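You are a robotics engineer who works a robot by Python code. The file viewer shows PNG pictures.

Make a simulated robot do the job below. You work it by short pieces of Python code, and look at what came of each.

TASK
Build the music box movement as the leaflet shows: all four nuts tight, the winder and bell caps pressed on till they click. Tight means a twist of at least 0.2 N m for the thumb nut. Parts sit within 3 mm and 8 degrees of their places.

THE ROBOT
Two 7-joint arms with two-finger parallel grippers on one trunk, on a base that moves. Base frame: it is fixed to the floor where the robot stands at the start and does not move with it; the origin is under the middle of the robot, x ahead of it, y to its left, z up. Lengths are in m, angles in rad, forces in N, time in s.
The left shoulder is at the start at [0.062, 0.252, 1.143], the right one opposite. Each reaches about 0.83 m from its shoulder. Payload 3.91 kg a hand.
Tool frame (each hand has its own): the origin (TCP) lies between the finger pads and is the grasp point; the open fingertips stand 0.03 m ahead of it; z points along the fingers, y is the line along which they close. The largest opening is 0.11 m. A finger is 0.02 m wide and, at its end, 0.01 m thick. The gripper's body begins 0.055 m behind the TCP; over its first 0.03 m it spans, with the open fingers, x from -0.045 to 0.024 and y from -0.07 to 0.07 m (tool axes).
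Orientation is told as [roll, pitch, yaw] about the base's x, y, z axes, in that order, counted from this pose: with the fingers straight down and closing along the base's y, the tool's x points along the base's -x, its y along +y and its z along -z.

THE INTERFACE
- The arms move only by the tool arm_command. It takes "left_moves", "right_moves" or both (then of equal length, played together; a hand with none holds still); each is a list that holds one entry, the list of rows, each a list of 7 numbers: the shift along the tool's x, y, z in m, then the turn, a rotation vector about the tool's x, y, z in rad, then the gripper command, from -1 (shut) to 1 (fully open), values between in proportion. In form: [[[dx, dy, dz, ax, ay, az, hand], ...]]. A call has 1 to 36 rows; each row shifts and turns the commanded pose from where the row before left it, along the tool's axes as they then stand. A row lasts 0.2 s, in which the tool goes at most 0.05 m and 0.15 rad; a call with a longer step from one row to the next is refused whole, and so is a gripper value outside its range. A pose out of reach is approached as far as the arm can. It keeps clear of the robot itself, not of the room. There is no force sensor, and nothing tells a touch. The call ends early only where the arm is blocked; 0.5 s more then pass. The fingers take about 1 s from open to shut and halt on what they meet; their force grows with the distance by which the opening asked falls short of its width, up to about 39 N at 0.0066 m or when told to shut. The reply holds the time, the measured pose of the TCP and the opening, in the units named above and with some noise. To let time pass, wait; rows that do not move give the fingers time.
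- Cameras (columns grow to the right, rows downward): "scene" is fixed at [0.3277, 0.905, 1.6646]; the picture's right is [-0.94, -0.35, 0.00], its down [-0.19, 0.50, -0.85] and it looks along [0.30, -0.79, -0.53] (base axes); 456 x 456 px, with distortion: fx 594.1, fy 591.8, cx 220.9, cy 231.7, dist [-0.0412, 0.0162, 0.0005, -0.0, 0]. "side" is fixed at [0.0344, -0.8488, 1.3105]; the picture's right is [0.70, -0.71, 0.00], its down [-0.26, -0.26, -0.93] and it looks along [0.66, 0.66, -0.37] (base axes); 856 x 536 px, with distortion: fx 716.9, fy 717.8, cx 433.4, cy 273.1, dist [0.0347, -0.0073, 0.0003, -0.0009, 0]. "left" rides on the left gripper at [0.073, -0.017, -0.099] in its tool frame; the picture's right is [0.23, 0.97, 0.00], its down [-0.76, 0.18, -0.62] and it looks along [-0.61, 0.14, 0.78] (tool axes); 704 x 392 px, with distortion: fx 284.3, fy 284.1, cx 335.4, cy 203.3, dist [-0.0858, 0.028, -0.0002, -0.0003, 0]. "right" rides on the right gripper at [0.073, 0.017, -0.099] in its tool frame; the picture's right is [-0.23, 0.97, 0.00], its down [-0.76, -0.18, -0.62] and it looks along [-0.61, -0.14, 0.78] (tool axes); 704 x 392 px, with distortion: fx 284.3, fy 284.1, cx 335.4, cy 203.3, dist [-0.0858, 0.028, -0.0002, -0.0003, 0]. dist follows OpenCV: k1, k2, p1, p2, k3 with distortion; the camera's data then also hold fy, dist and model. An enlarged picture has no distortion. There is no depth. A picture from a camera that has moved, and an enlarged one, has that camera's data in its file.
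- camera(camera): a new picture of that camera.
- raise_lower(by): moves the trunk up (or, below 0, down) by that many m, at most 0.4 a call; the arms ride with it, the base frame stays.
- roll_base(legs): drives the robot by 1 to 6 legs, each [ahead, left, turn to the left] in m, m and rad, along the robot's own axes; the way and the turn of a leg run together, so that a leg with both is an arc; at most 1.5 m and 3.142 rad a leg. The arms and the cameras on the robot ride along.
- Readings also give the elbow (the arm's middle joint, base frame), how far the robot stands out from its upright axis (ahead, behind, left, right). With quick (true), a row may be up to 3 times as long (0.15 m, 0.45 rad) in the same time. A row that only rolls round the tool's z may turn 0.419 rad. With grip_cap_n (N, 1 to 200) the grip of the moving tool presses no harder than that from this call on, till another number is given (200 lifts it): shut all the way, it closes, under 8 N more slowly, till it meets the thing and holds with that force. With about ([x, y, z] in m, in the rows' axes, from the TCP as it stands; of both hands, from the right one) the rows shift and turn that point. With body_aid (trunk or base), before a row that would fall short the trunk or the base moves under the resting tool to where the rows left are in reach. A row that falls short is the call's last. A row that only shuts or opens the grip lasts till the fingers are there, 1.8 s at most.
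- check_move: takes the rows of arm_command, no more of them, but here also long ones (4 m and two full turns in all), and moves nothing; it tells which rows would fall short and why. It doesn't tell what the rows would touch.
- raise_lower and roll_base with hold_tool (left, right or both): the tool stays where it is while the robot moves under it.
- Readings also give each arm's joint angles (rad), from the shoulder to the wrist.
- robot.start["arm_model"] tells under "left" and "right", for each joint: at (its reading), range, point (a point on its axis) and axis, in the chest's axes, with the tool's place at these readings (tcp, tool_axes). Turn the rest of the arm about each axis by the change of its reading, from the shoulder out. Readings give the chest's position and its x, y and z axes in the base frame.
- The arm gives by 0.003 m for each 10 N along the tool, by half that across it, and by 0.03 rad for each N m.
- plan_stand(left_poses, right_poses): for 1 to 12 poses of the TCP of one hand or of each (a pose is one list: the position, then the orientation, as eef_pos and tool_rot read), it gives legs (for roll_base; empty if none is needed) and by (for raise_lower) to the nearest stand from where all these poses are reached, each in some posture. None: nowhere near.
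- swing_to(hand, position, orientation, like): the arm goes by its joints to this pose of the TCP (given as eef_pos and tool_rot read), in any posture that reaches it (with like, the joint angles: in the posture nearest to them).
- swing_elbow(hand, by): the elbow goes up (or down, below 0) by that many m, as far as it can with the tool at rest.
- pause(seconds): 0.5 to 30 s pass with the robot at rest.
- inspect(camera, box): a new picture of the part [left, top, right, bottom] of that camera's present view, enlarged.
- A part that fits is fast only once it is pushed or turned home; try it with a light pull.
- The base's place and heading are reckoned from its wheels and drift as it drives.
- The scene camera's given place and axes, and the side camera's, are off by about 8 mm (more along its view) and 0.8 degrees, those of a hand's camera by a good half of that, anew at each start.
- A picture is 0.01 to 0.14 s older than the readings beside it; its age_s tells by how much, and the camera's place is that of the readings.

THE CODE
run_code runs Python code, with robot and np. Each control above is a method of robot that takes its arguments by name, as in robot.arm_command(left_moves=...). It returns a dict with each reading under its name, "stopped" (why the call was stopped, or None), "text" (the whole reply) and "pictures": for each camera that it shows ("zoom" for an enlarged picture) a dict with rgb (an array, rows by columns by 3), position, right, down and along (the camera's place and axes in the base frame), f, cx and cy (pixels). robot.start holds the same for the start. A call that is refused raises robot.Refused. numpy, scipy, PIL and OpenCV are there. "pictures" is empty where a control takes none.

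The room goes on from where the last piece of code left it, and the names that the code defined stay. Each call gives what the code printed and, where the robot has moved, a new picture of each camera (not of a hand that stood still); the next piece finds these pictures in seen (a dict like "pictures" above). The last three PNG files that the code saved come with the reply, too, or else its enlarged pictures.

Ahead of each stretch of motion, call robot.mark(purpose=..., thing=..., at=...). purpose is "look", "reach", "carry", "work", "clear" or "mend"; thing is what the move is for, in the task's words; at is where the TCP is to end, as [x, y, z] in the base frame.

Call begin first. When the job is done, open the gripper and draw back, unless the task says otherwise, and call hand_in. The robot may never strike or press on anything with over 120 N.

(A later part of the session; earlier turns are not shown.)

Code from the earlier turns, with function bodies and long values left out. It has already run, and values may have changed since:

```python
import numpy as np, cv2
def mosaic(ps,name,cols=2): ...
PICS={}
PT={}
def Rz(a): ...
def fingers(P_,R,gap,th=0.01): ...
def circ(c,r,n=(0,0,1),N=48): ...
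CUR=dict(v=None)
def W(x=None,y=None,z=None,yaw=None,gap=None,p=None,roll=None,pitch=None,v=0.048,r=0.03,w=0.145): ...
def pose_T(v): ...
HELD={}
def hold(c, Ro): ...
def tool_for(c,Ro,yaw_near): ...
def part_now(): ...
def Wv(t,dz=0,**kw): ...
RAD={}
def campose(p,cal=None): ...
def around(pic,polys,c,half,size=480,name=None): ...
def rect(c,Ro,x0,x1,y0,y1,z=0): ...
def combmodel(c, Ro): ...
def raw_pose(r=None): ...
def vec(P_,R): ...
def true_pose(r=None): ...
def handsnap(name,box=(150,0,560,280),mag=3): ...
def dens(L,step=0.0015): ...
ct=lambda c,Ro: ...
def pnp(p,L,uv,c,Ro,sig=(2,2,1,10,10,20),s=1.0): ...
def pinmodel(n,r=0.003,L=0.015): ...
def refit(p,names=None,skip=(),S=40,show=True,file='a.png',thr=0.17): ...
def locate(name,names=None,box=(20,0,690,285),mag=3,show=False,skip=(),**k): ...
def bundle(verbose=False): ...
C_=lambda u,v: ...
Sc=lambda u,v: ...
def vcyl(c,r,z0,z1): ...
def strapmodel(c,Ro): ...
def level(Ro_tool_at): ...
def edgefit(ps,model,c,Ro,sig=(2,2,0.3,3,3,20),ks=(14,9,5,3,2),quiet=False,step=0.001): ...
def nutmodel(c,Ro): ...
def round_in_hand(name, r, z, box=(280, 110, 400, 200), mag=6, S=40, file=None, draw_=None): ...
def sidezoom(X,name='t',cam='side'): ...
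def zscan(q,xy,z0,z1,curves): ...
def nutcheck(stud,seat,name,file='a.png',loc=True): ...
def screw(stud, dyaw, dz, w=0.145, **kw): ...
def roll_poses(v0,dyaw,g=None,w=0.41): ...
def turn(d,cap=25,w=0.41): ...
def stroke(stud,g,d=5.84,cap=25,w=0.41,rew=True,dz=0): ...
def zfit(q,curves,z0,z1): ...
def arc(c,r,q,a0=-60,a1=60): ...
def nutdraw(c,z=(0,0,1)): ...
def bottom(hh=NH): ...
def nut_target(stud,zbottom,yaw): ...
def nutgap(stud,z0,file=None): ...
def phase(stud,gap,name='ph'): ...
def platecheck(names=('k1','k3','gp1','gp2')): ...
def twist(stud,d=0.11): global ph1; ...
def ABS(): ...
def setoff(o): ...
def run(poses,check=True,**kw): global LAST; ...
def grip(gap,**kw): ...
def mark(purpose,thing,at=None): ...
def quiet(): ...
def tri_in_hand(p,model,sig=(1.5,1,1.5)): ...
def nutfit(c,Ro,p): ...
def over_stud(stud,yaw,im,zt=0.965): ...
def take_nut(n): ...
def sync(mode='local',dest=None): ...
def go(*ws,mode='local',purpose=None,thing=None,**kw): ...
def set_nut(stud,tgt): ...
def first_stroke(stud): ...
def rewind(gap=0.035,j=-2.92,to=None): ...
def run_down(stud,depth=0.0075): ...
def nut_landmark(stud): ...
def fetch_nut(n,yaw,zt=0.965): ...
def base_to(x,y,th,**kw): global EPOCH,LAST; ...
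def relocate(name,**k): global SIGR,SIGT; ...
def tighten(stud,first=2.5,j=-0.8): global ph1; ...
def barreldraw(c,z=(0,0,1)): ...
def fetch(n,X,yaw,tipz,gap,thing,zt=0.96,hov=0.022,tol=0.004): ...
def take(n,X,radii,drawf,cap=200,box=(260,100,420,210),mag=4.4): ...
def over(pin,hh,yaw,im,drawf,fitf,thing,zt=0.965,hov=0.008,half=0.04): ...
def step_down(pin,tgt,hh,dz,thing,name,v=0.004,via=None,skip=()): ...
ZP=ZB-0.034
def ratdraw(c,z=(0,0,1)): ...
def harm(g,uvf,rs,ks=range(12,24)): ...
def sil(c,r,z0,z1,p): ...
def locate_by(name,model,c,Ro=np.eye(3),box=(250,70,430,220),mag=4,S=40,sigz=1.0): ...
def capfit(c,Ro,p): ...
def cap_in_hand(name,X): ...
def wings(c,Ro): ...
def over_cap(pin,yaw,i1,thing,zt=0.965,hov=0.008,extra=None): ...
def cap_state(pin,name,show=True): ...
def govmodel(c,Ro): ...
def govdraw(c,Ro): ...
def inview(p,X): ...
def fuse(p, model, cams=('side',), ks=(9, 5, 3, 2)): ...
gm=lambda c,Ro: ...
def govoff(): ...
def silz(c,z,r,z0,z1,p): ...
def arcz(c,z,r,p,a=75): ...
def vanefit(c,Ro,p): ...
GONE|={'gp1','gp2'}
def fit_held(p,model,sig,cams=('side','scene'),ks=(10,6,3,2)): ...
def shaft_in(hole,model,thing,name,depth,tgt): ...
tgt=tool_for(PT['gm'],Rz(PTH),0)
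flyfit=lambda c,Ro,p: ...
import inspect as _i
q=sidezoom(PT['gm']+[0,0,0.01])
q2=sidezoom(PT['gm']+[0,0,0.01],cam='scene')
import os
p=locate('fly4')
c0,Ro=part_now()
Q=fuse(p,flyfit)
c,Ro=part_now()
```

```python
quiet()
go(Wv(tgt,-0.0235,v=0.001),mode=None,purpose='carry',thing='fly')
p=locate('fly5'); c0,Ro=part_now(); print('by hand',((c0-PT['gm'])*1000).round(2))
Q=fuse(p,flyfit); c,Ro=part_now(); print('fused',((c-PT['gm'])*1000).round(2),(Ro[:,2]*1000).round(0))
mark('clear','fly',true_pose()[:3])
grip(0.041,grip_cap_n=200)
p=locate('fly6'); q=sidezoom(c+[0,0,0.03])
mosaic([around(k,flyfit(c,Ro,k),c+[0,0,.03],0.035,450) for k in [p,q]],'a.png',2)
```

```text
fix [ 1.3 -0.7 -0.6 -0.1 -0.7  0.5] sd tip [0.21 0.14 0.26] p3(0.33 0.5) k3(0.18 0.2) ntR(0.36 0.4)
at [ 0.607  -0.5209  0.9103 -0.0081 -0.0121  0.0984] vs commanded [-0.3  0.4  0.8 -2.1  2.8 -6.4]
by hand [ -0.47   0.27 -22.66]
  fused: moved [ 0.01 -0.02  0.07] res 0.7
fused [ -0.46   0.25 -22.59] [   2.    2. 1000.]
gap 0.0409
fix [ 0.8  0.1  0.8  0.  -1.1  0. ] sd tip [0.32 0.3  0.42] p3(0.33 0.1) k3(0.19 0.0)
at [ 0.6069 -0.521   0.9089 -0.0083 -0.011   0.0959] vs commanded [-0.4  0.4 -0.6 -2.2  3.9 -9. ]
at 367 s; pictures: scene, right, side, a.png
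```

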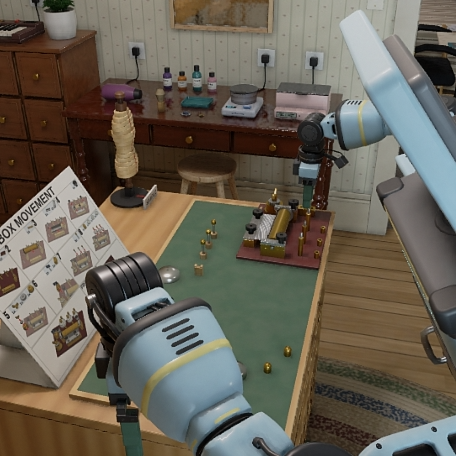

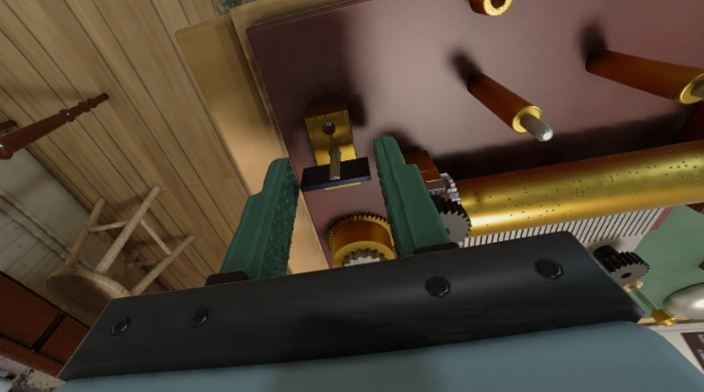

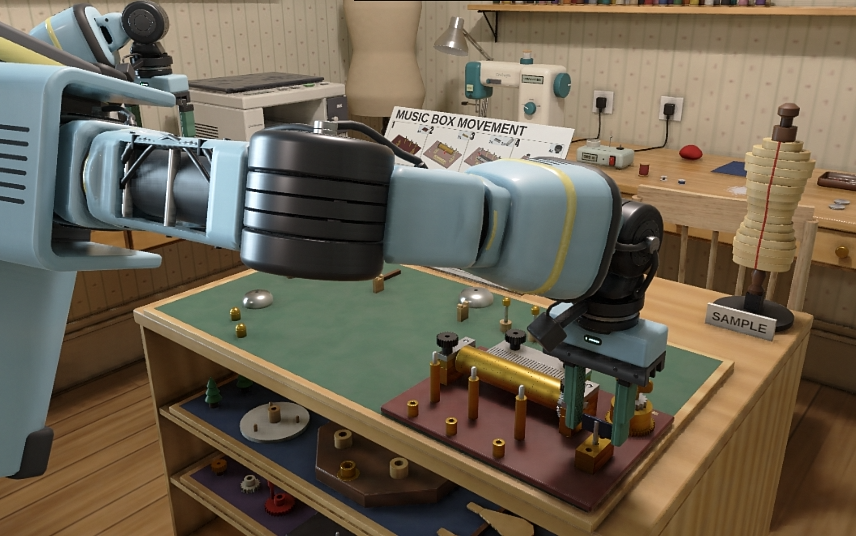

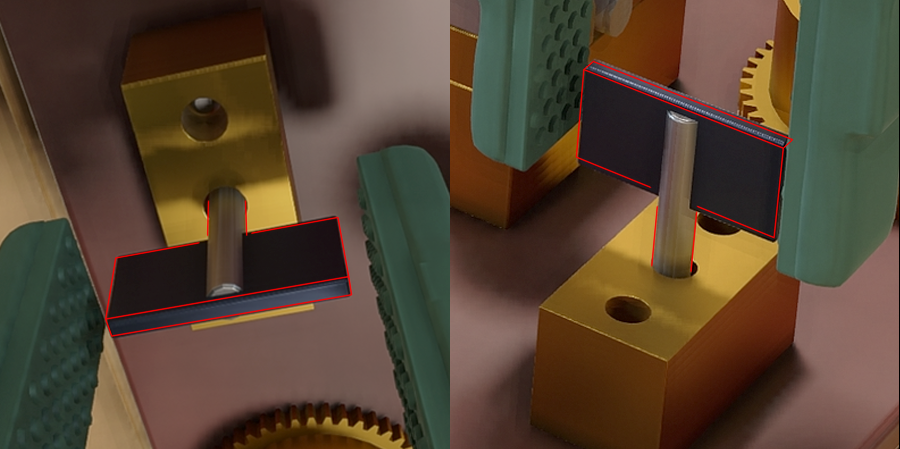

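```python
quiet()
print(list(PICS.keys())[:400])
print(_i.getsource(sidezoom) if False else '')
import glob; print(glob.glob('pics/*')[:50])
print({k:RAD.get(k) for k in PT})
print({k:PT[k].round(4) for k in ['h1','h2','h3','k1','k2','k3','p1','p2','p3','bL','bM','bS']})
```

```text
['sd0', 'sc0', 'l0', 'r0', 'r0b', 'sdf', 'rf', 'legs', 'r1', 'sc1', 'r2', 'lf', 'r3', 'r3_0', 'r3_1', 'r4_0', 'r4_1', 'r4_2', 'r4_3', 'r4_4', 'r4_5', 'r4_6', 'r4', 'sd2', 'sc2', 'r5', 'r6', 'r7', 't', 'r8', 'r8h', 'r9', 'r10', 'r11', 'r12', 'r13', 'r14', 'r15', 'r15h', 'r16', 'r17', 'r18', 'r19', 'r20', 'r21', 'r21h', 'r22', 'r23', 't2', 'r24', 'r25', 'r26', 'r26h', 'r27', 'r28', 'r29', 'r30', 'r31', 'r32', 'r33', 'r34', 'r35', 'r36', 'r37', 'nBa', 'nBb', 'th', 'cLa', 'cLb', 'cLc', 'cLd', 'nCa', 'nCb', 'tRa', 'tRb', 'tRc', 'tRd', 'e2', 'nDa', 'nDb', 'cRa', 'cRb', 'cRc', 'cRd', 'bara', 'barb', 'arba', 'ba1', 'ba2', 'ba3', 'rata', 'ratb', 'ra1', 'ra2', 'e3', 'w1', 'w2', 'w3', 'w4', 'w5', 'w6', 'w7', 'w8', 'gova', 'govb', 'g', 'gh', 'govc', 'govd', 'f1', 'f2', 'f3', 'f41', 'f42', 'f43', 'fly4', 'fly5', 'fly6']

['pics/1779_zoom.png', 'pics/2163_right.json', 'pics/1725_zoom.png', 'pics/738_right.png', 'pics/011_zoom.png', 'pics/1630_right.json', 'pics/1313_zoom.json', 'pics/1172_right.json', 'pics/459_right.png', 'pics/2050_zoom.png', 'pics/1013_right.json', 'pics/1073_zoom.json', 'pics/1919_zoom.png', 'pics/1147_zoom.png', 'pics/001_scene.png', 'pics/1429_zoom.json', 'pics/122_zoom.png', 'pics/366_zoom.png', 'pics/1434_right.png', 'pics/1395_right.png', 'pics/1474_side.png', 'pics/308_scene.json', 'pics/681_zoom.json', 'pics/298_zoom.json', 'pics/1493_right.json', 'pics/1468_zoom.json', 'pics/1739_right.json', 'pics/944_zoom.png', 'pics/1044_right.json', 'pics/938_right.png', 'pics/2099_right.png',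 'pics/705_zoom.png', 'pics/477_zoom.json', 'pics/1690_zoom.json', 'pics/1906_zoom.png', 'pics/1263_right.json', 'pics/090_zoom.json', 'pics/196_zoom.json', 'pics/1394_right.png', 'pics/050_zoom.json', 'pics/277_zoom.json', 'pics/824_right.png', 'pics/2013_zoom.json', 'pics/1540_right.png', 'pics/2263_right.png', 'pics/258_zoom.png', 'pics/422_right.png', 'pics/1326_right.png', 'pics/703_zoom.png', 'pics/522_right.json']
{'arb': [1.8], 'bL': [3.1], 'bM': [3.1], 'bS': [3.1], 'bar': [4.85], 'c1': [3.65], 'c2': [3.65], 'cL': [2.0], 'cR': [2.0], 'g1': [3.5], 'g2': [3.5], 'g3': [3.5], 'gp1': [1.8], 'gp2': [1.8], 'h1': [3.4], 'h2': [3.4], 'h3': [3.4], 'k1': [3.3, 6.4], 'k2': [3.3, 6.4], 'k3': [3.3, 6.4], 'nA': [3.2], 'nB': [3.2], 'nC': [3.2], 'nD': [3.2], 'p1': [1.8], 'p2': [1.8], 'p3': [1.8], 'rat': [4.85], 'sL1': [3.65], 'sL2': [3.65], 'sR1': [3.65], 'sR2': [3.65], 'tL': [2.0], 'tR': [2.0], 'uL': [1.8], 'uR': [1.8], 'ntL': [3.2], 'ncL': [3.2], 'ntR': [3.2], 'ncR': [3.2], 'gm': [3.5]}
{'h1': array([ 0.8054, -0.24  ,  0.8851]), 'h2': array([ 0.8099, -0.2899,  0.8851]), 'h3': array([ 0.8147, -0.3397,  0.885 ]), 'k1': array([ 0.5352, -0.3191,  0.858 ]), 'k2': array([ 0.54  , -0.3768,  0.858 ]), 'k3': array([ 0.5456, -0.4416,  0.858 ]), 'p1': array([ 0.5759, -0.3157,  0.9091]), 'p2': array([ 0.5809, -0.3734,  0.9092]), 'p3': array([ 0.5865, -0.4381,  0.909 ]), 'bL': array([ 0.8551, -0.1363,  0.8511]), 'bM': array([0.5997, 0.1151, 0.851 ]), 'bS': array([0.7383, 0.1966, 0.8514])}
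at 367 s; pictures: none, as the robot has not moved
```

```python
quiet()
from PIL import Image
p=PICS['lf']; print(p['rgb'].shape)
im=Image.fromarray(p['rgb']); im.thumbnail((1600,1600)); im.save('b.png')
q=sidezoom(PT['h2']+[0,0,-0.025],cam='scene'); q1=sidezoom(PT['h1']+[0,0,-0.025])
def hammer(top,p):
    c=top
    return [circ(c,0.0034),circ(c-[0,0,0.006],0.0065)]+sil(c,0.003,-0.054,-0.012,p)
mosaic([around(k,[],PT[n]+[0,0,-0.025],0.04,500) for k,n in [(q,'h2'),(q1,'h1'),(PICS['sd0'],'h2')]],'a.png',3)
```

```text
(539, 860, 3)
at 367 s; pictures: b.png, a.png
```

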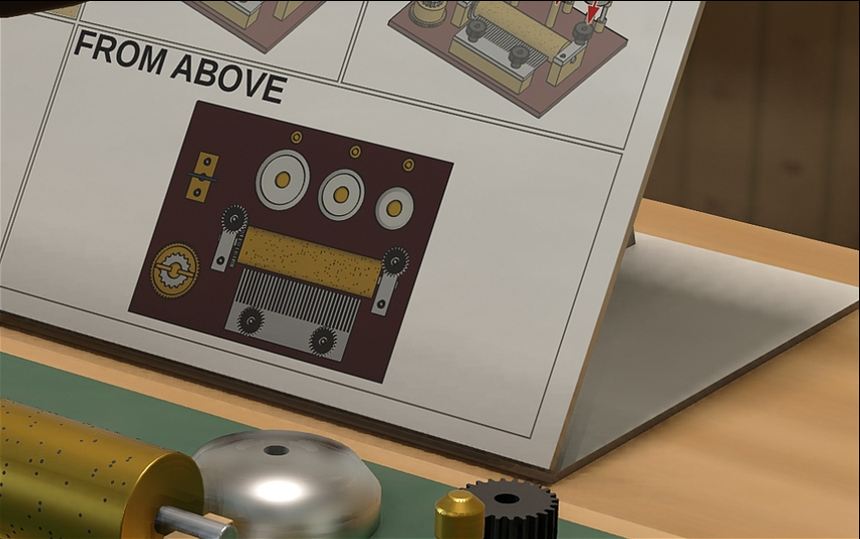

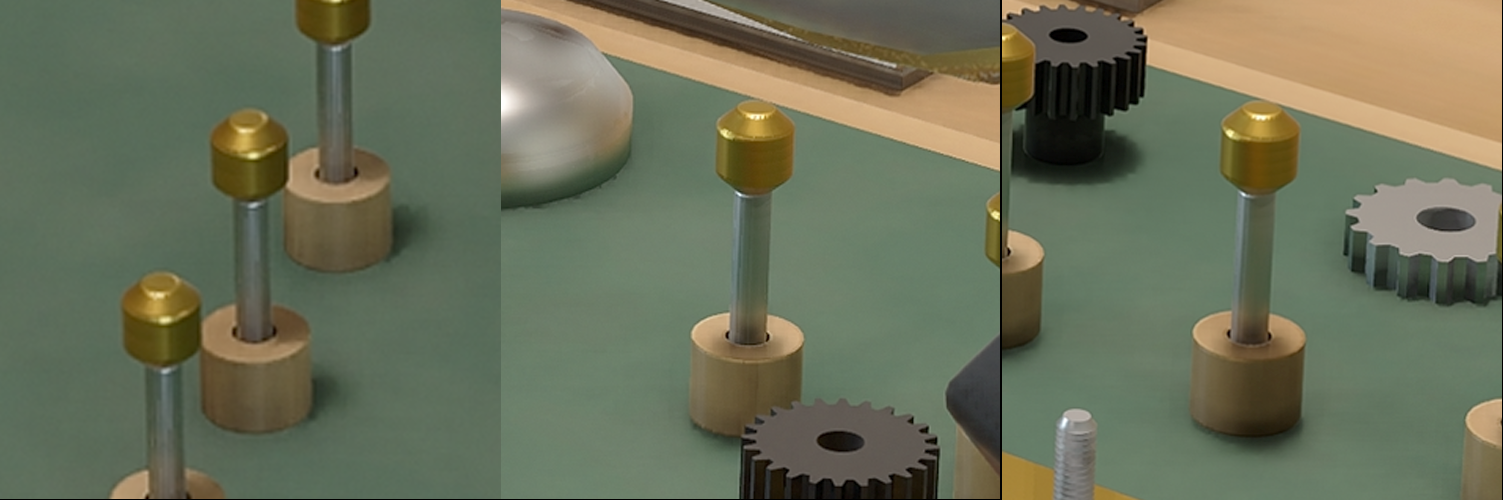

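```python
quiet()
```

```text
at 367 s; pictures: none, as the robot has not moved
```

```python
quiet()
HL=0.054; RH=0.0062; RS=0.0029
def hamfit(c,Ro,p,lo=0.002):
    z=Ro[:,2]*np.sign(Ro[2,2])
    return silz(c,z,RS,lo,0.036,p)+silz(c,z,RH,HL-0.0115,HL-0.0045,p)+[arcz(c+z*(HL-0.012),z,RH,p),circ(c+z*HL,0.0028,z)]
ims=[]
for k,n in [(q,'h2'),(q1,'h1'),(PICS['sd0'],'h2')]:
    c=PT[n]-[0,0,HL]; c2,R2=edgefit(k,lambda c,Ro,p:hamfit(c,Ro,p,0.016),c,np.eye(3),sig=(1.5,1.5,.3,20,20,.01),ks=(8,5,3,2),step=0.0006)
    ims.append(around(k,hamfit(c2,R2,k),PT[n]+[0,0,-0.025],0.035,500))
mosaic(ims,'a.png',3)
```

```text
edgefit d [ 0.38 -0.2   0.02  3.24 -2.46 -0.  ] n 146 med 0.28
edgefit d [ 0.29  0.16  0.02 -3.36 -0.5  -0.  ] n 111 med 0.29
edgefit d [ 0.53  0.23  0.04 -3.57  2.15 -0.  ] n 128 med 0.34
at 367 s; pictures: a.png
```

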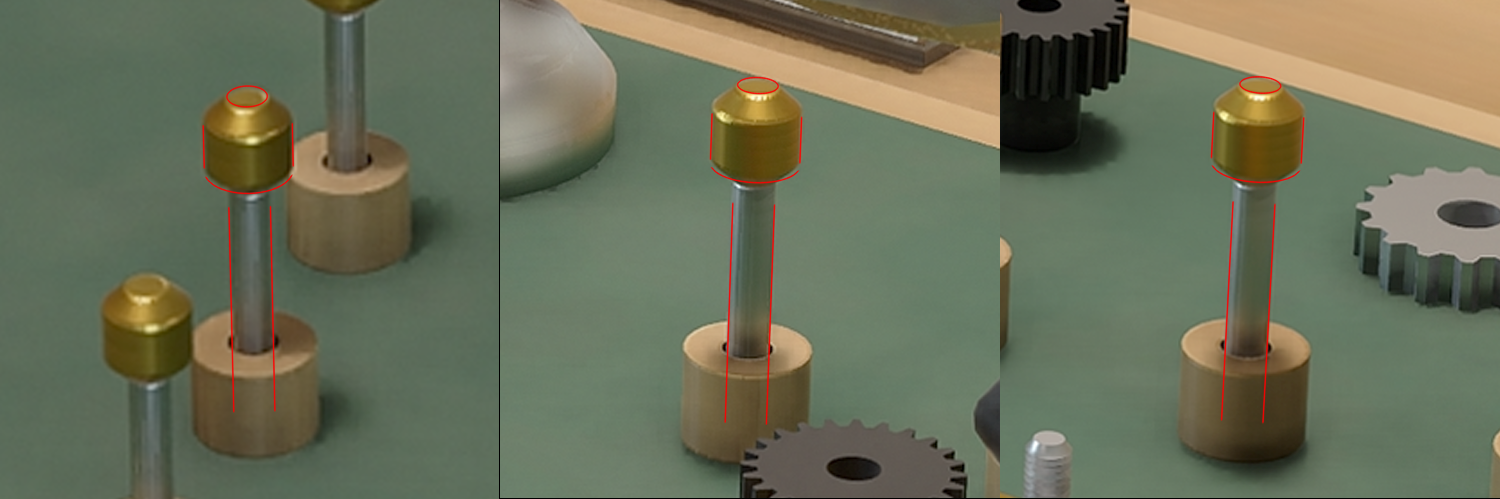

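```python
quiet()
RH=0.00625; RS=0.003
for n in ['h1','h2','h3']: RAD[n]=[2.8]
p=fetch('h3',PT['h3'],0.09,0.8685,0.026,'hammer',zt=0.965,hov=0.024)
c=PT['h3']-[0,0,HL]; P_,R=pose_T(true_pose()); q=sidezoom(PT['h3']-[0,0,0.02]); s_=sidezoom(PT['h3']-[0,0,0.02],cam='scene')
mosaic([around(k,hamfit(c,np.eye(3),k,0.016)+fingers(P_,R,0.026),PT['h3']-[0,0,0.015],0.035,450) for k in (p,q,s_)],'a.png',3)
```

```text
fix [1.9 1.7 1.7 0.3 1.3 0.9] sd tip [0.33 0.25 0.64] bL(0.20 0.5) h1(0.24 1.2) h2(0.29 0.5) h3-
at [ 0.8146 -0.3394  0.9232 -0.0014  0.0078  0.0863] vs commanded [-0.   0.2  0.7 -1.4  7.8 -3.7]
fix [ 1.6 -0.5  0.9  0.7 -1.4 -1.8] sd tip [0.38 0.27 0.54] bL- h1(0.21 0.2) h2(0.25 0.1) h3-
at [ 0.8147 -0.3395  0.8988  0.0018 -0.0038  0.0922] vs commanded [ 0.   0.1  0.3  1.8 -3.8  2.2]
at 371 s; pictures: scene, right, side, a.png
```

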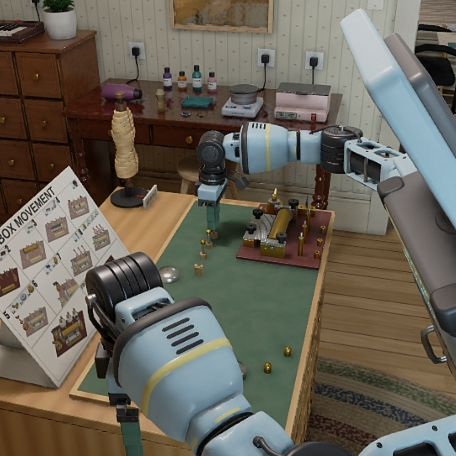

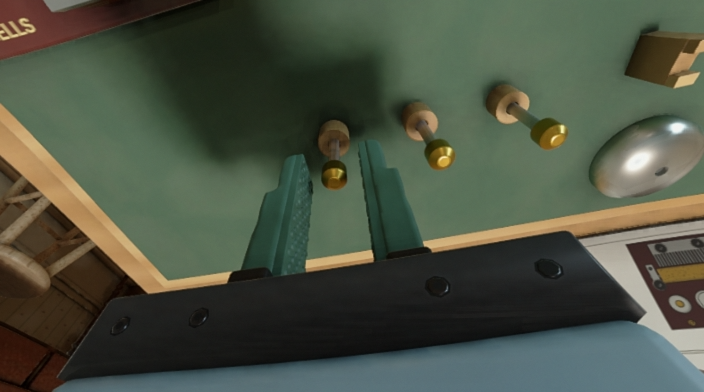

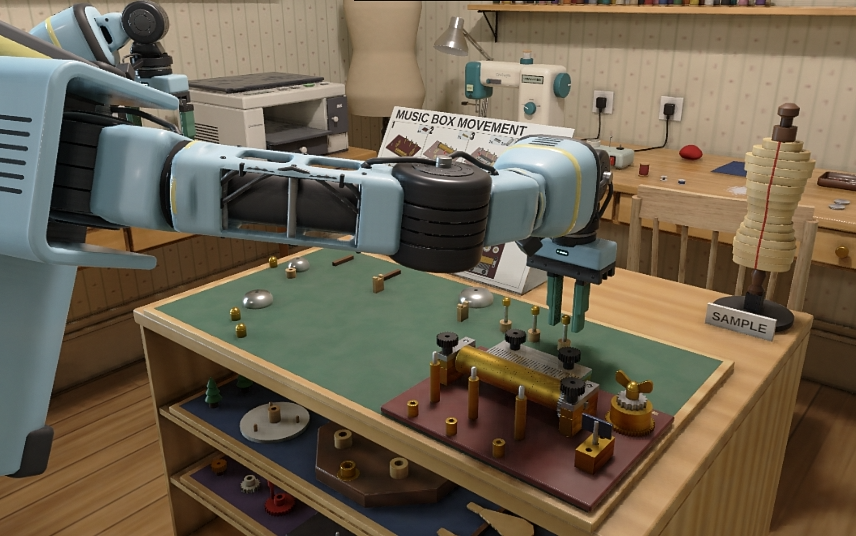

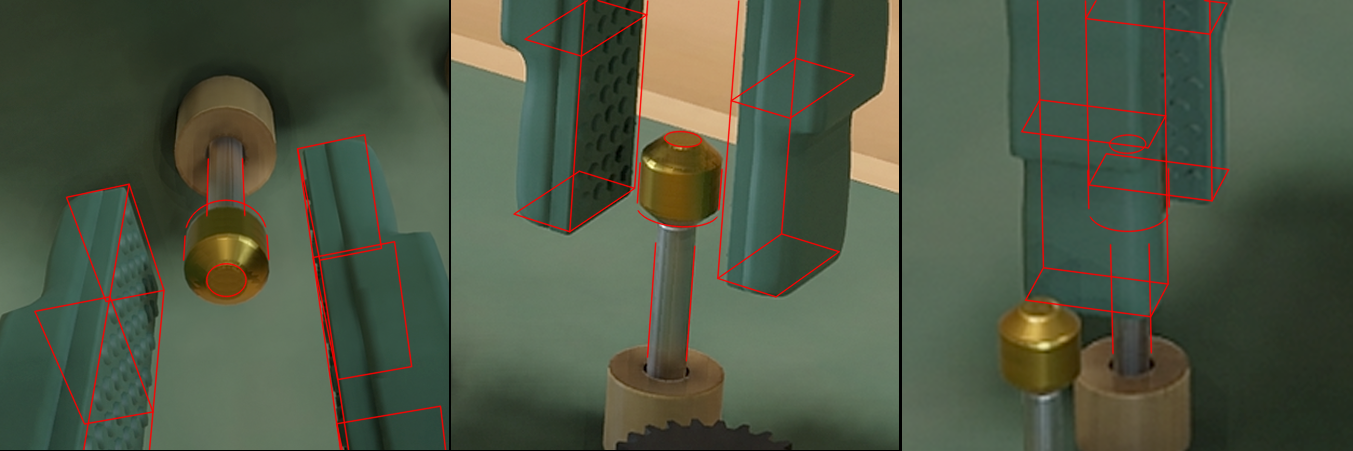

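```python
quiet()
def hamfit(c,Ro,p,lo=0.002):
    z=Ro[:,2]*np.sign(Ro[2,2])
    return silz(c,z,RS,lo,0.034,p)+([circ(c+z*HL,0.0028,z)]+silz(c,z,RH,HL-0.011,HL-0.0045,p) if p.get('cam','right')=='right' else [])
def sockmodel(n): return [circ(PT[n],0.0034),circ(PT[n],0.0064)]
def ham_over(h,k,yaw):
    grip(0.0,grip_cap_n=200); hold(PT[h]-[0,0,HL],Rz(true_pose()[5])); GONE.add(h)
    z0=CUR['v'][2]
    tgt=tool_for(PT[k],Rz(yaw),yaw)
    go(W(z=z0+0.02,v=0.015,r=0.001),W(z=0.997,r=0.03),Wv(tgt,0.997-tgt[2],r=0.015),Wv(tgt,0.008,v=0.025),mode='mean',purpose='carry',thing='hammer')
    p=locate(k+'a',skip=(k,)); Q=fit_held(p,hamfit,(1.5,1.5,0.5,25,25,.01)); c,Ro=part_now(); print('off',((c-PT[k])*1000).round(2))
    mosaic([around(q,hamfit(c,Ro,q)+sockmodel(k),c+[0,0,0.02],0.04,480) for q in [p]+Q],'a.png',3)
    return tool_for(PT[k],Rz(yaw),yaw)
tgt=ham_over('h3','k3',0.09); print(tgt,HELD)
```

```text
gap 0.0113
held at [ 0.3 -0.2 67.9]
fix [ 1.   0.1  0.4  0.2 -1.8 -0.5] sd tip [0.37 0.18 0.4 ] p1(0.26 0.2) p2(0.37 0.1) k1(0.36 0.3) k2(0.32 0.2)
at [ 0.5443 -0.4398  0.9359  0.0004 -0.0044  0.0883] vs commanded [-1.3  1.7  2.  -1.4 -0.6 -1.7]
edgefit d [-0.09 -0.04 -0.07 -3.04  2.04 -0.  ] n 291 med 0.49
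in hand [ 0.41 -0.27 67.92] axis [   1.    4. 1000.]
off [-1.35  1.53  9.97]
[ 0.5456 -0.4417  0.9259  0.0046 -0.0061  0.09  ] {'p': array([ 0.0004, -0.0003,  0.0679]), 'R': array([[-1.    ,  0.    , -0.0061],
       [-0.    ,  1.    ,  0.0046],
       [ 0.0061,  0.0046, -1.    ]])}
at 374 s; pictures: scene, right, side, a.png
```

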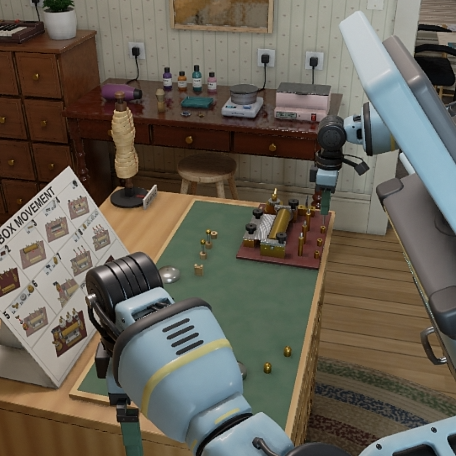

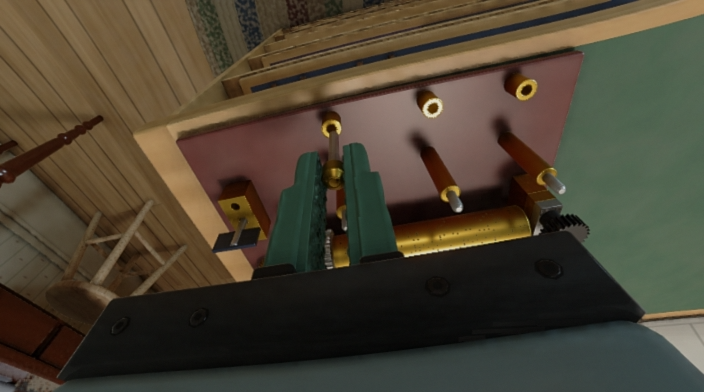

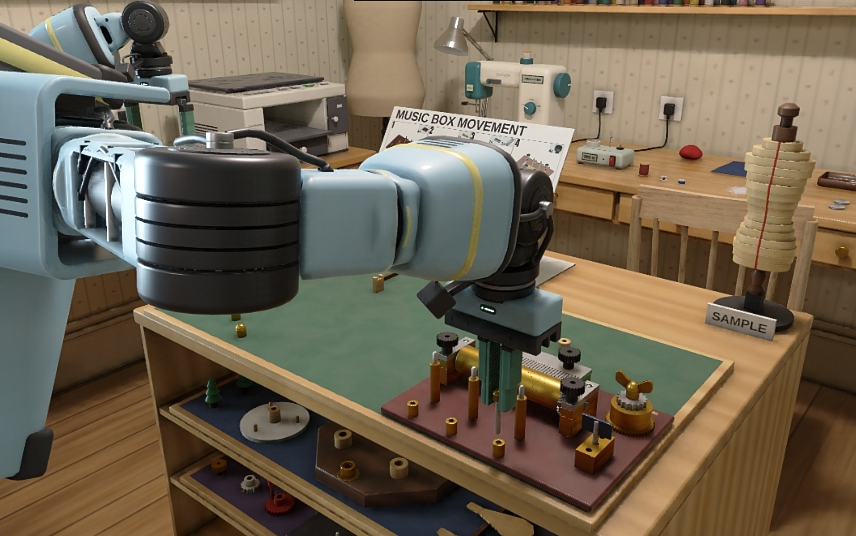

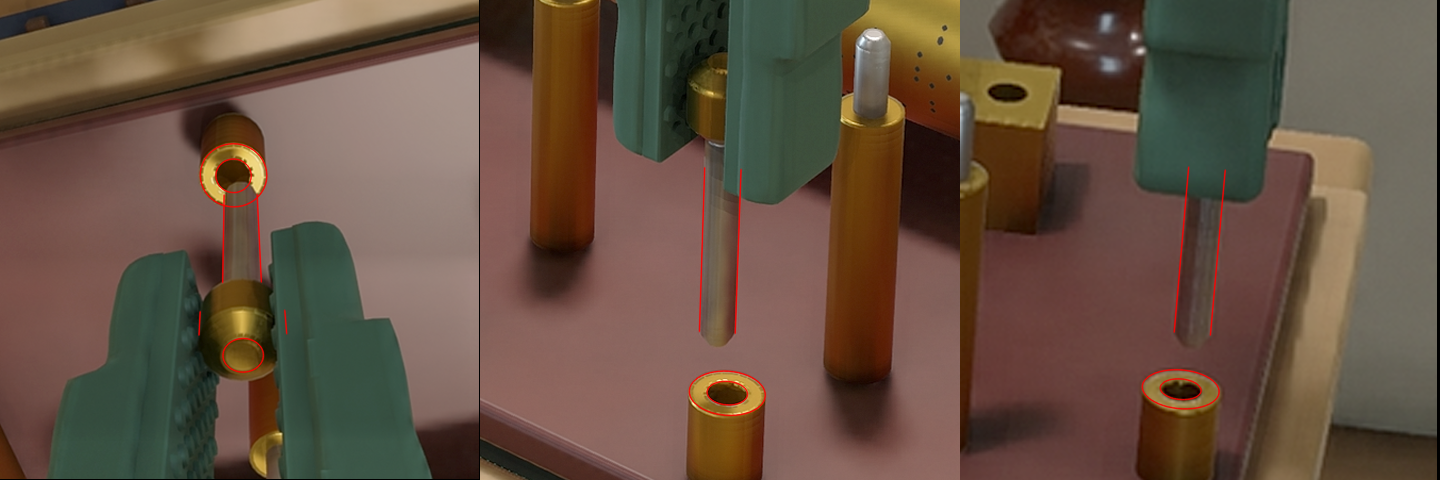

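```python
quiet()
def ham_in(k,tgt):
    def st(n,lo):
        m=lambda c,Ro,p:hamfit(c,Ro,p,lo)
        p=locate(n,skip=(k,)); Q=fuse(p,m); c,Ro=part_now(); e=c-PT[k]; print(n,'off',(e*1000).round(2),'axis',(Ro[:,2]*1000).round(0)); return e,p,Q,m
    go(Wv(tgt,0.002,v=0.006),purpose='carry',thing='hammer'); e,p,Q,m=st(k+'1',0.002); assert np.linalg.norm(e[:2])<0.002
    GONE.add(k)
    go(Wv(tgt,0.0003,v=0.002,r=0.0005),Wv(tgt,-0.005,v=0.003),purpose='carry',thing='hammer'); e,p,Q,m=st(k+'2',0.008); assert e[2]<-0.0033
    go(Wv(tgt,-0.0158,v=0.005),purpose='carry',thing='hammer'); e,p,Q,m=st(k+'3',0.018); c,Ro=part_now()
    mosaic([around(q,m(c,Ro,q)+[circ(c+Ro[:,2]*HL,0.0028),arcz(c+Ro[:,2]*(HL-0.011),Ro[:,2],RH,q)]+sockmodel(k),c+[0,0,.03],0.035,450) for q in [p]+Q],'a.png',2); return e
e=ham_in('k3',tgt)
```

```text
fix [ 1.2  1.1 -1.3 -0.4 -1.8 -0.4] sd tip [0.36 0.17 0.39] p1(0.24 0.3) p2(0.34 0.4) k1(0.35 0.3) k2(0.32 0.2)
at [ 0.5452 -0.4425  0.9267 -0.0009 -0.0045  0.088 ] vs commanded [-0.4 -0.9 -1.2 -5.6  1.6 -2. ]
  fused: moved [-0.05 -0.04  0.09] res 0.5
k31 off [-0.52 -1.28  0.88] axis [   1.    6. 1000.]
fix [ 0.9 -0.8  0.9 -0.9 -4.3 -0.3] sd tip [0.35 0.16 0.37] p1(0.24 0.4) p2(0.34 0.2) k1(0.35 0.4) k2(0.32 0.1)
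at [ 0.5458 -0.4417  0.9203 -0.0007 -0.0037  0.0872] vs commanded [ 0.3 -0.1 -0.6 -5.4  2.4 -2.8]
  fused: moved [-0.01 -0.02  0.06] res 0.4
k32 off [ 0.13 -0.48 -5.49] axis [   3.    6. 1000.]
fix [ 0.5  1.2 -0.4  0.5 -0.4 -0.4] sd tip [0.4  0.29 0.69] k1(0.35 0.1) k2(0.33 0.2)
at [ 0.546  -0.4417  0.9099  0.0035 -0.0058  0.0877] vs commanded [ 0.5  0.  -0.2 -1.1  0.3 -2.3]
  fused: moved [-0.08 -0.06  0.14] res 0.3
k33 off [  0.38  -0.12 -15.84] axis [   0.    2. 1000.]
at 378 s; pictures: scene, right, side, a.png
```

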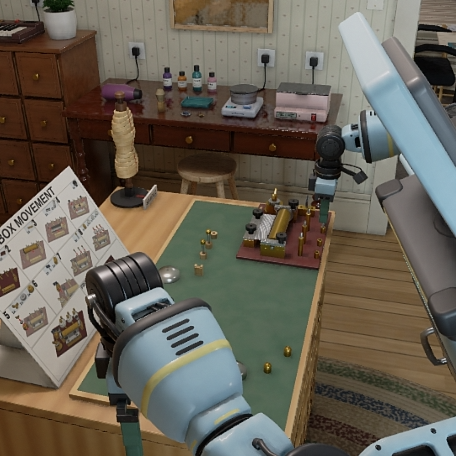

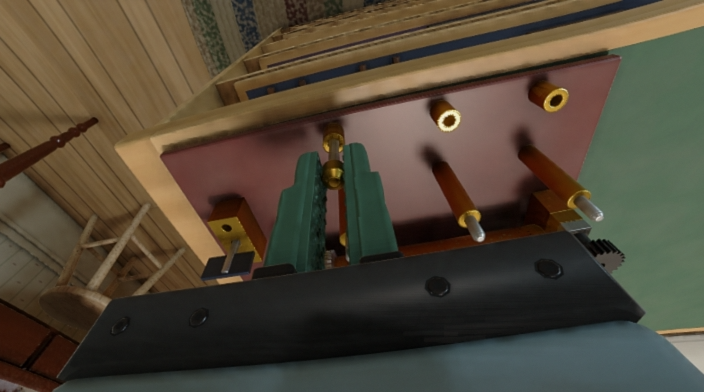

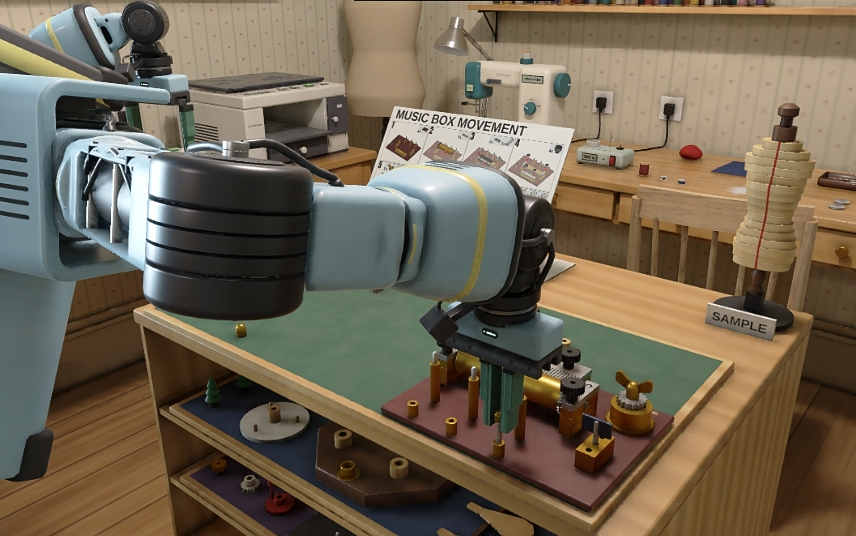

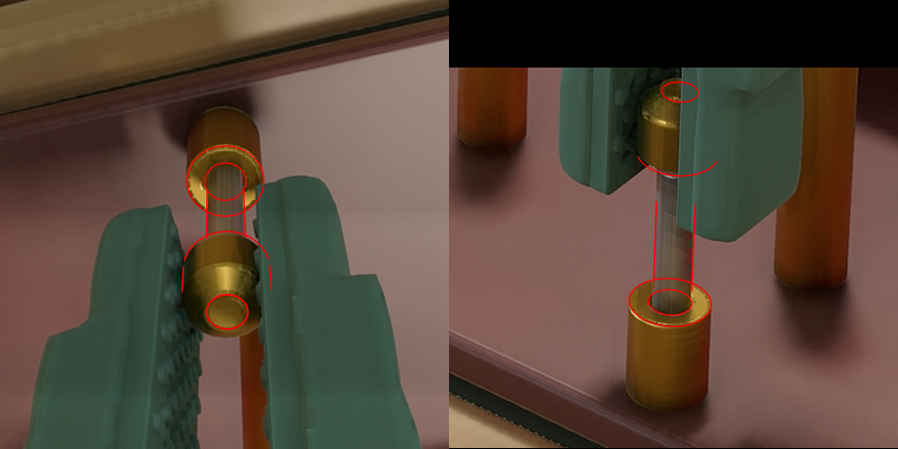

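```python
quiet()
def ham_release(k):
    mark('clear','hammer',true_pose()[:3]); grip(0.024)
    c=PT[k]-[0,0,0.016]; q=sidezoom(c+[0,0,0.03]); p=locate(k+'r',skip=(k,))
    full=lambda c,Ro,p:hamfit(c,Ro,p,0.018)+[circ(c+Ro[:,2]*HL,0.0028)]
    c2,R2=edgefit([p,q],full,c,np.eye(3),sig=(.3,.3,2,30,30,.01),ks=(8,5,3,2),step=0.0006)
    top=c2+R2[:,2]*HL; print('top',top.round(4),'vs ZP+HL',round((top[2]-ZP-HL)*1000,2))
    setlm_=k.replace('k','H'); PT[setlm_]=top; RAD[setlm_]=[2.8]
    return [around(x,full(c2,R2,x),c+[0,0,.035],0.03,360) for x in(p,q)]
def ham_fetch(h,ims):
    p=fetch(h,PT[h],0.09,0.8685,0.026,'hammer',zt=0.965,hov=0.024)
    c=PT[h]-[0,0,HL]; P_,R=pose_T(true_pose()); q=sidezoom(PT[h]-[0,0,0.02])
    mosaic(ims+[around(k,hamfit(c,np.eye(3),k,0.016)+fingers(P_,R,0.026),PT[h]-[0,0,0.015],0.035,360) for k in (p,q)],'a.png',4)
ims=ham_release('k3'); ham_fetch('h2',ims)
```

```text
gap 0.024
fix [ 0.6  1.3 -0.4  0.5 -0.4 -0.1] sd tip [0.4  0.29 0.69] k1(0.35 0.1) k2(0.33 0.2)
at [ 0.5466 -0.442   0.9101  0.0035 -0.006   0.0879] vs commanded [ 1.  -0.4  0.  -1.2  0.1 -2. ]
edgefit d [ 0.08  0.03  0.06 -4.07 -1.32 -0.  ] n 249 med 0.67
top [ 0.5456 -0.4414  0.896 ] vs ZP+HL -0.09
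fix [ 1.2  1.4 -0.1 -1.1  0.7  2.4] sd tip [0.51 0.29 0.93] bL(0.21 0.3) h1(0.27 0.2) h2-
at [ 0.8104 -0.2889  0.9212 -0.0041  0.0018  0.09  ] vs commanded [ 0.5  1.  -1.3 -4.1  1.8  0. ]
fix [ 1.5  0.8  0.6 -0.9  0.3  2.7] sd tip [0.62 0.38 0.94] bL(0.20 0.2) h1(0.24 0.2) h2-
at [ 0.8097 -0.2913  0.8991 -0.0046  0.0021  0.0898] vs commanded [-0.2 -1.4  0.6 -4.6  2.1 -0.2]
at 382 s; pictures: scene, right, side, a.png
```

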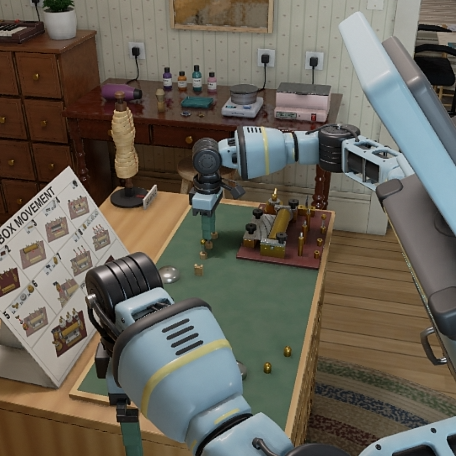

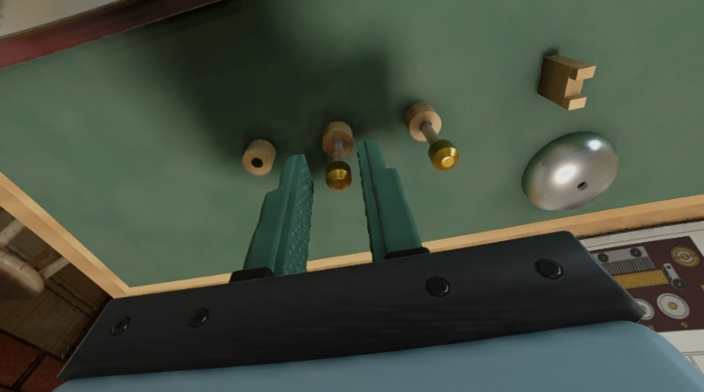

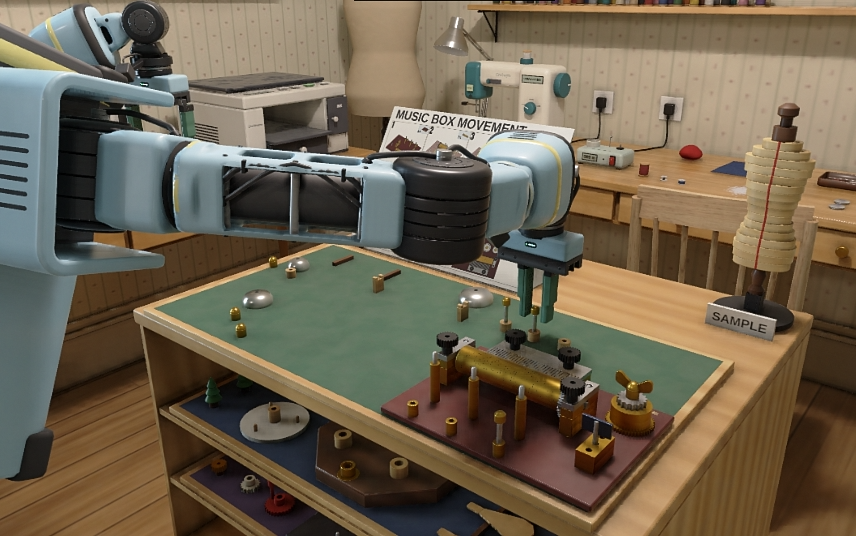

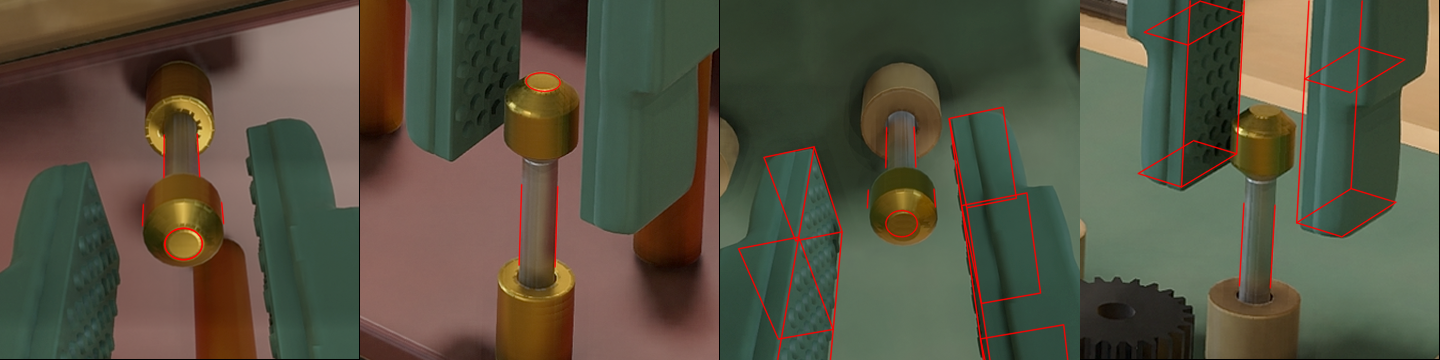

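```python
quiet()
def ham_over(h,k,yaw):
    if np.linalg.norm(true_pose()[:2]-PT[h][:2])>0.0009:
        go(W(p=PT[h][:2],gap=0.017),purpose='reach',thing='hammer',grip_cap_n=200); locate(h+'c')
    grip(0.0,grip_cap_n=200); hold(PT[h]-[0,0,HL],Rz(true_pose()[5])); GONE.add(h); HELD['p'][1]=0; HELD['R']=np.diag([-1.,1,-1])
    z0=CUR['v'][2]
    tgt=tool_for(PT[k],Rz(yaw),yaw)
    go(W(z=z0+0.02,v=0.015,r=0.001),W(z=0.997,r=0.03),Wv(tgt,0.997-tgt[2],r=0.015),Wv(tgt,0.008,v=0.025),mode='mean',purpose='carry',thing='hammer')
    p=locate(k+'a',skip=(k,)); Q=fit_held(p,hamfit,(1.5,1.5,0.5,25,25,.01)); c,Ro=part_now(); print('off',((c-PT[k])*1000).round(2))
    mosaic([around(q,hamfit(c,Ro,q)+sockmodel(k),c+[0,0,0.02],0.04,480) for q in [p]+Q],'a.png',3)
    return tool_for(PT[k],Rz(yaw),yaw)
tgt=ham_over('h2','k2',0.09); print(tgt,HELD)
```

```text
fix [ 1.3  0.1  0.2 -1.9  0.9  2.8] sd tip [0.61 0.37 0.94] bL(0.20 0.3) h1(0.24 0.2) h2-
at [ 0.8101 -0.2902  0.899  -0.0045  0.0032  0.09  ] vs commanded [ 0.2 -0.3 -0.1 -3.3  2.6 -0.9]
gap 0.0113
held at [-0.   0.6 67.9]
fix [ 0.3 -0.3 -0.5 -1.7  0.1  0.6] sd tip [0.18 0.17 0.23] p1(0.34 0.3) p3(0.29 1.6) k1(0.32 0.5) H3(0.21 1.4)
at [ 0.5401 -0.3768  0.9332 -0.0039  0.0011  0.0874] vs commanded [ 0.1  0.1 -0.7 -3.9  1.1 -2.6]
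edgefit d [ 0.09  0.63  0.06 14.04  3.7  -0.  ] n 284 med 0.27
in hand [-0.19  0.62 67.85] axis [   4.  -10. 1000.]
off [0.13 0.43 7.35]
[ 0.5397 -0.3765  0.9258 -0.0143 -0.0025  0.09  ] {'p': array([-0.0002,  0.0006,  0.0679]), 'R': array([[-1.    ,  0.    , -0.0025],
       [ 0.    ,  0.9999, -0.0143],
       [ 0.0025, -0.0143, -0.9999]])}
at 386 s; pictures: scene, right, side, a.png
```

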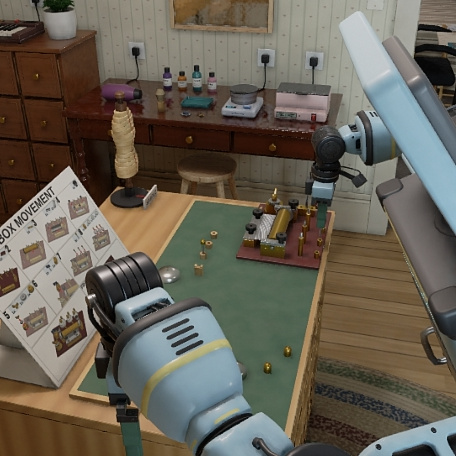

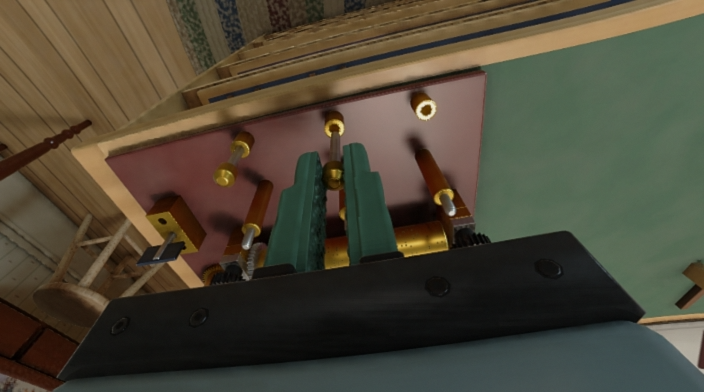

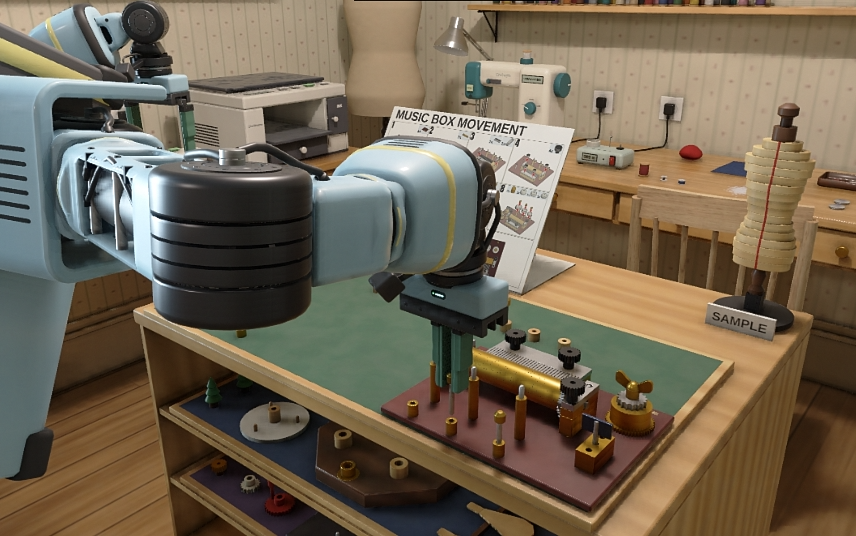

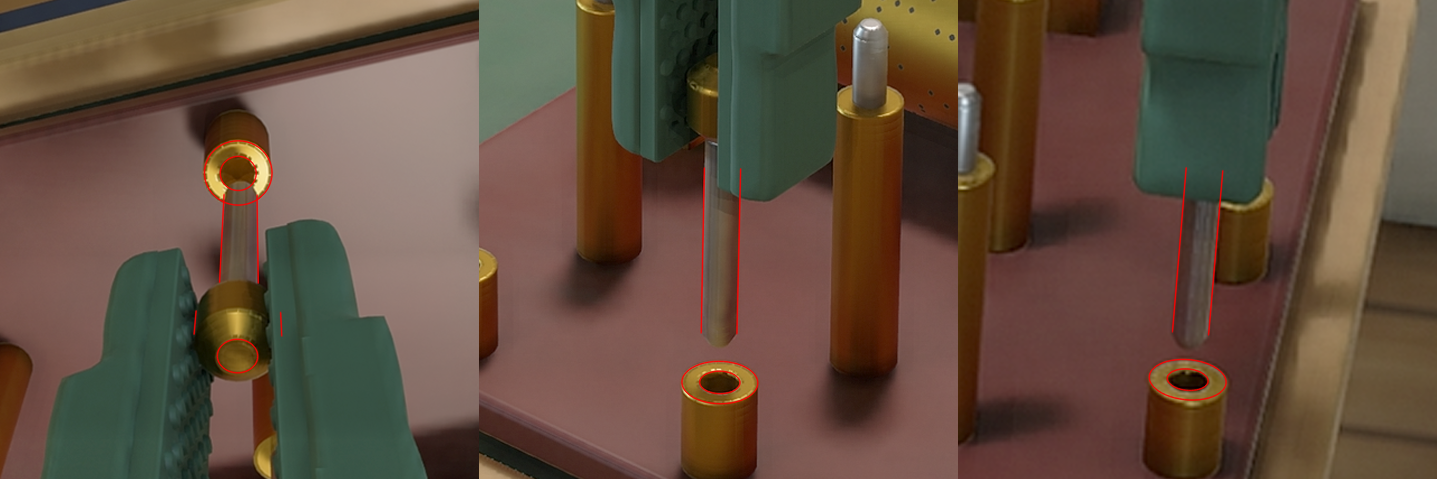

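```python
quiet()
GONE.add('H3')
e=ham_in('k2',tgt)
```

```text
fix [ 0.2 -0.9  0.3 -0.5  0.6 -0.2] sd tip [0.16 0.17 0.21] p1(0.35 0.2) p3(0.28 0.1) k1(0.32 0.2)
at [ 0.5407 -0.3765  0.9286 -0.0122 -0.0002  0.0879] vs commanded [ 1.   0.1  0.8  2.1  2.2 -2.1]
  fused: moved [-0.05  0.02  0.02] res 0.4
k21 off [0.84 0.21 2.79] axis [   3.   -2. 1000.]
fix [ 1.7 -1.1  0.7 -1.  -1.7 -0.7] sd tip [0.15 0.15 0.19] p1(0.32 0.1) p3(0.27 0.1) k1(0.32 0.0)
at [ 0.5399 -0.3768  0.9202 -0.017  -0.0059  0.0886] vs commanded [ 0.2 -0.3 -0.6 -2.7 -3.4 -1.4]
  fused: moved [-0.08  0.03  0.05] res 0.6
k22 off [ 0.41 -0.39 -5.52] axis [  -3.    3. 1000.]
fix [ 1.3 -0.7  0.3 -0.6 -1.4 -0.7] sd tip [0.7  0.46 1.39] k1(0.33 0.1)
at [ 0.5395 -0.3768  0.9101 -0.0191 -0.0033  0.0866] vs commanded [-0.1 -0.3  0.1 -4.8 -0.9 -3.3]
  fused: moved [ 0.53  0.02 -0.3 ] res 1.3
k23 off [  0.48  -0.58 -16.03] axis [  -3.    6. 1000.]
at 389 s; pictures: scene, right, side, a.png
```

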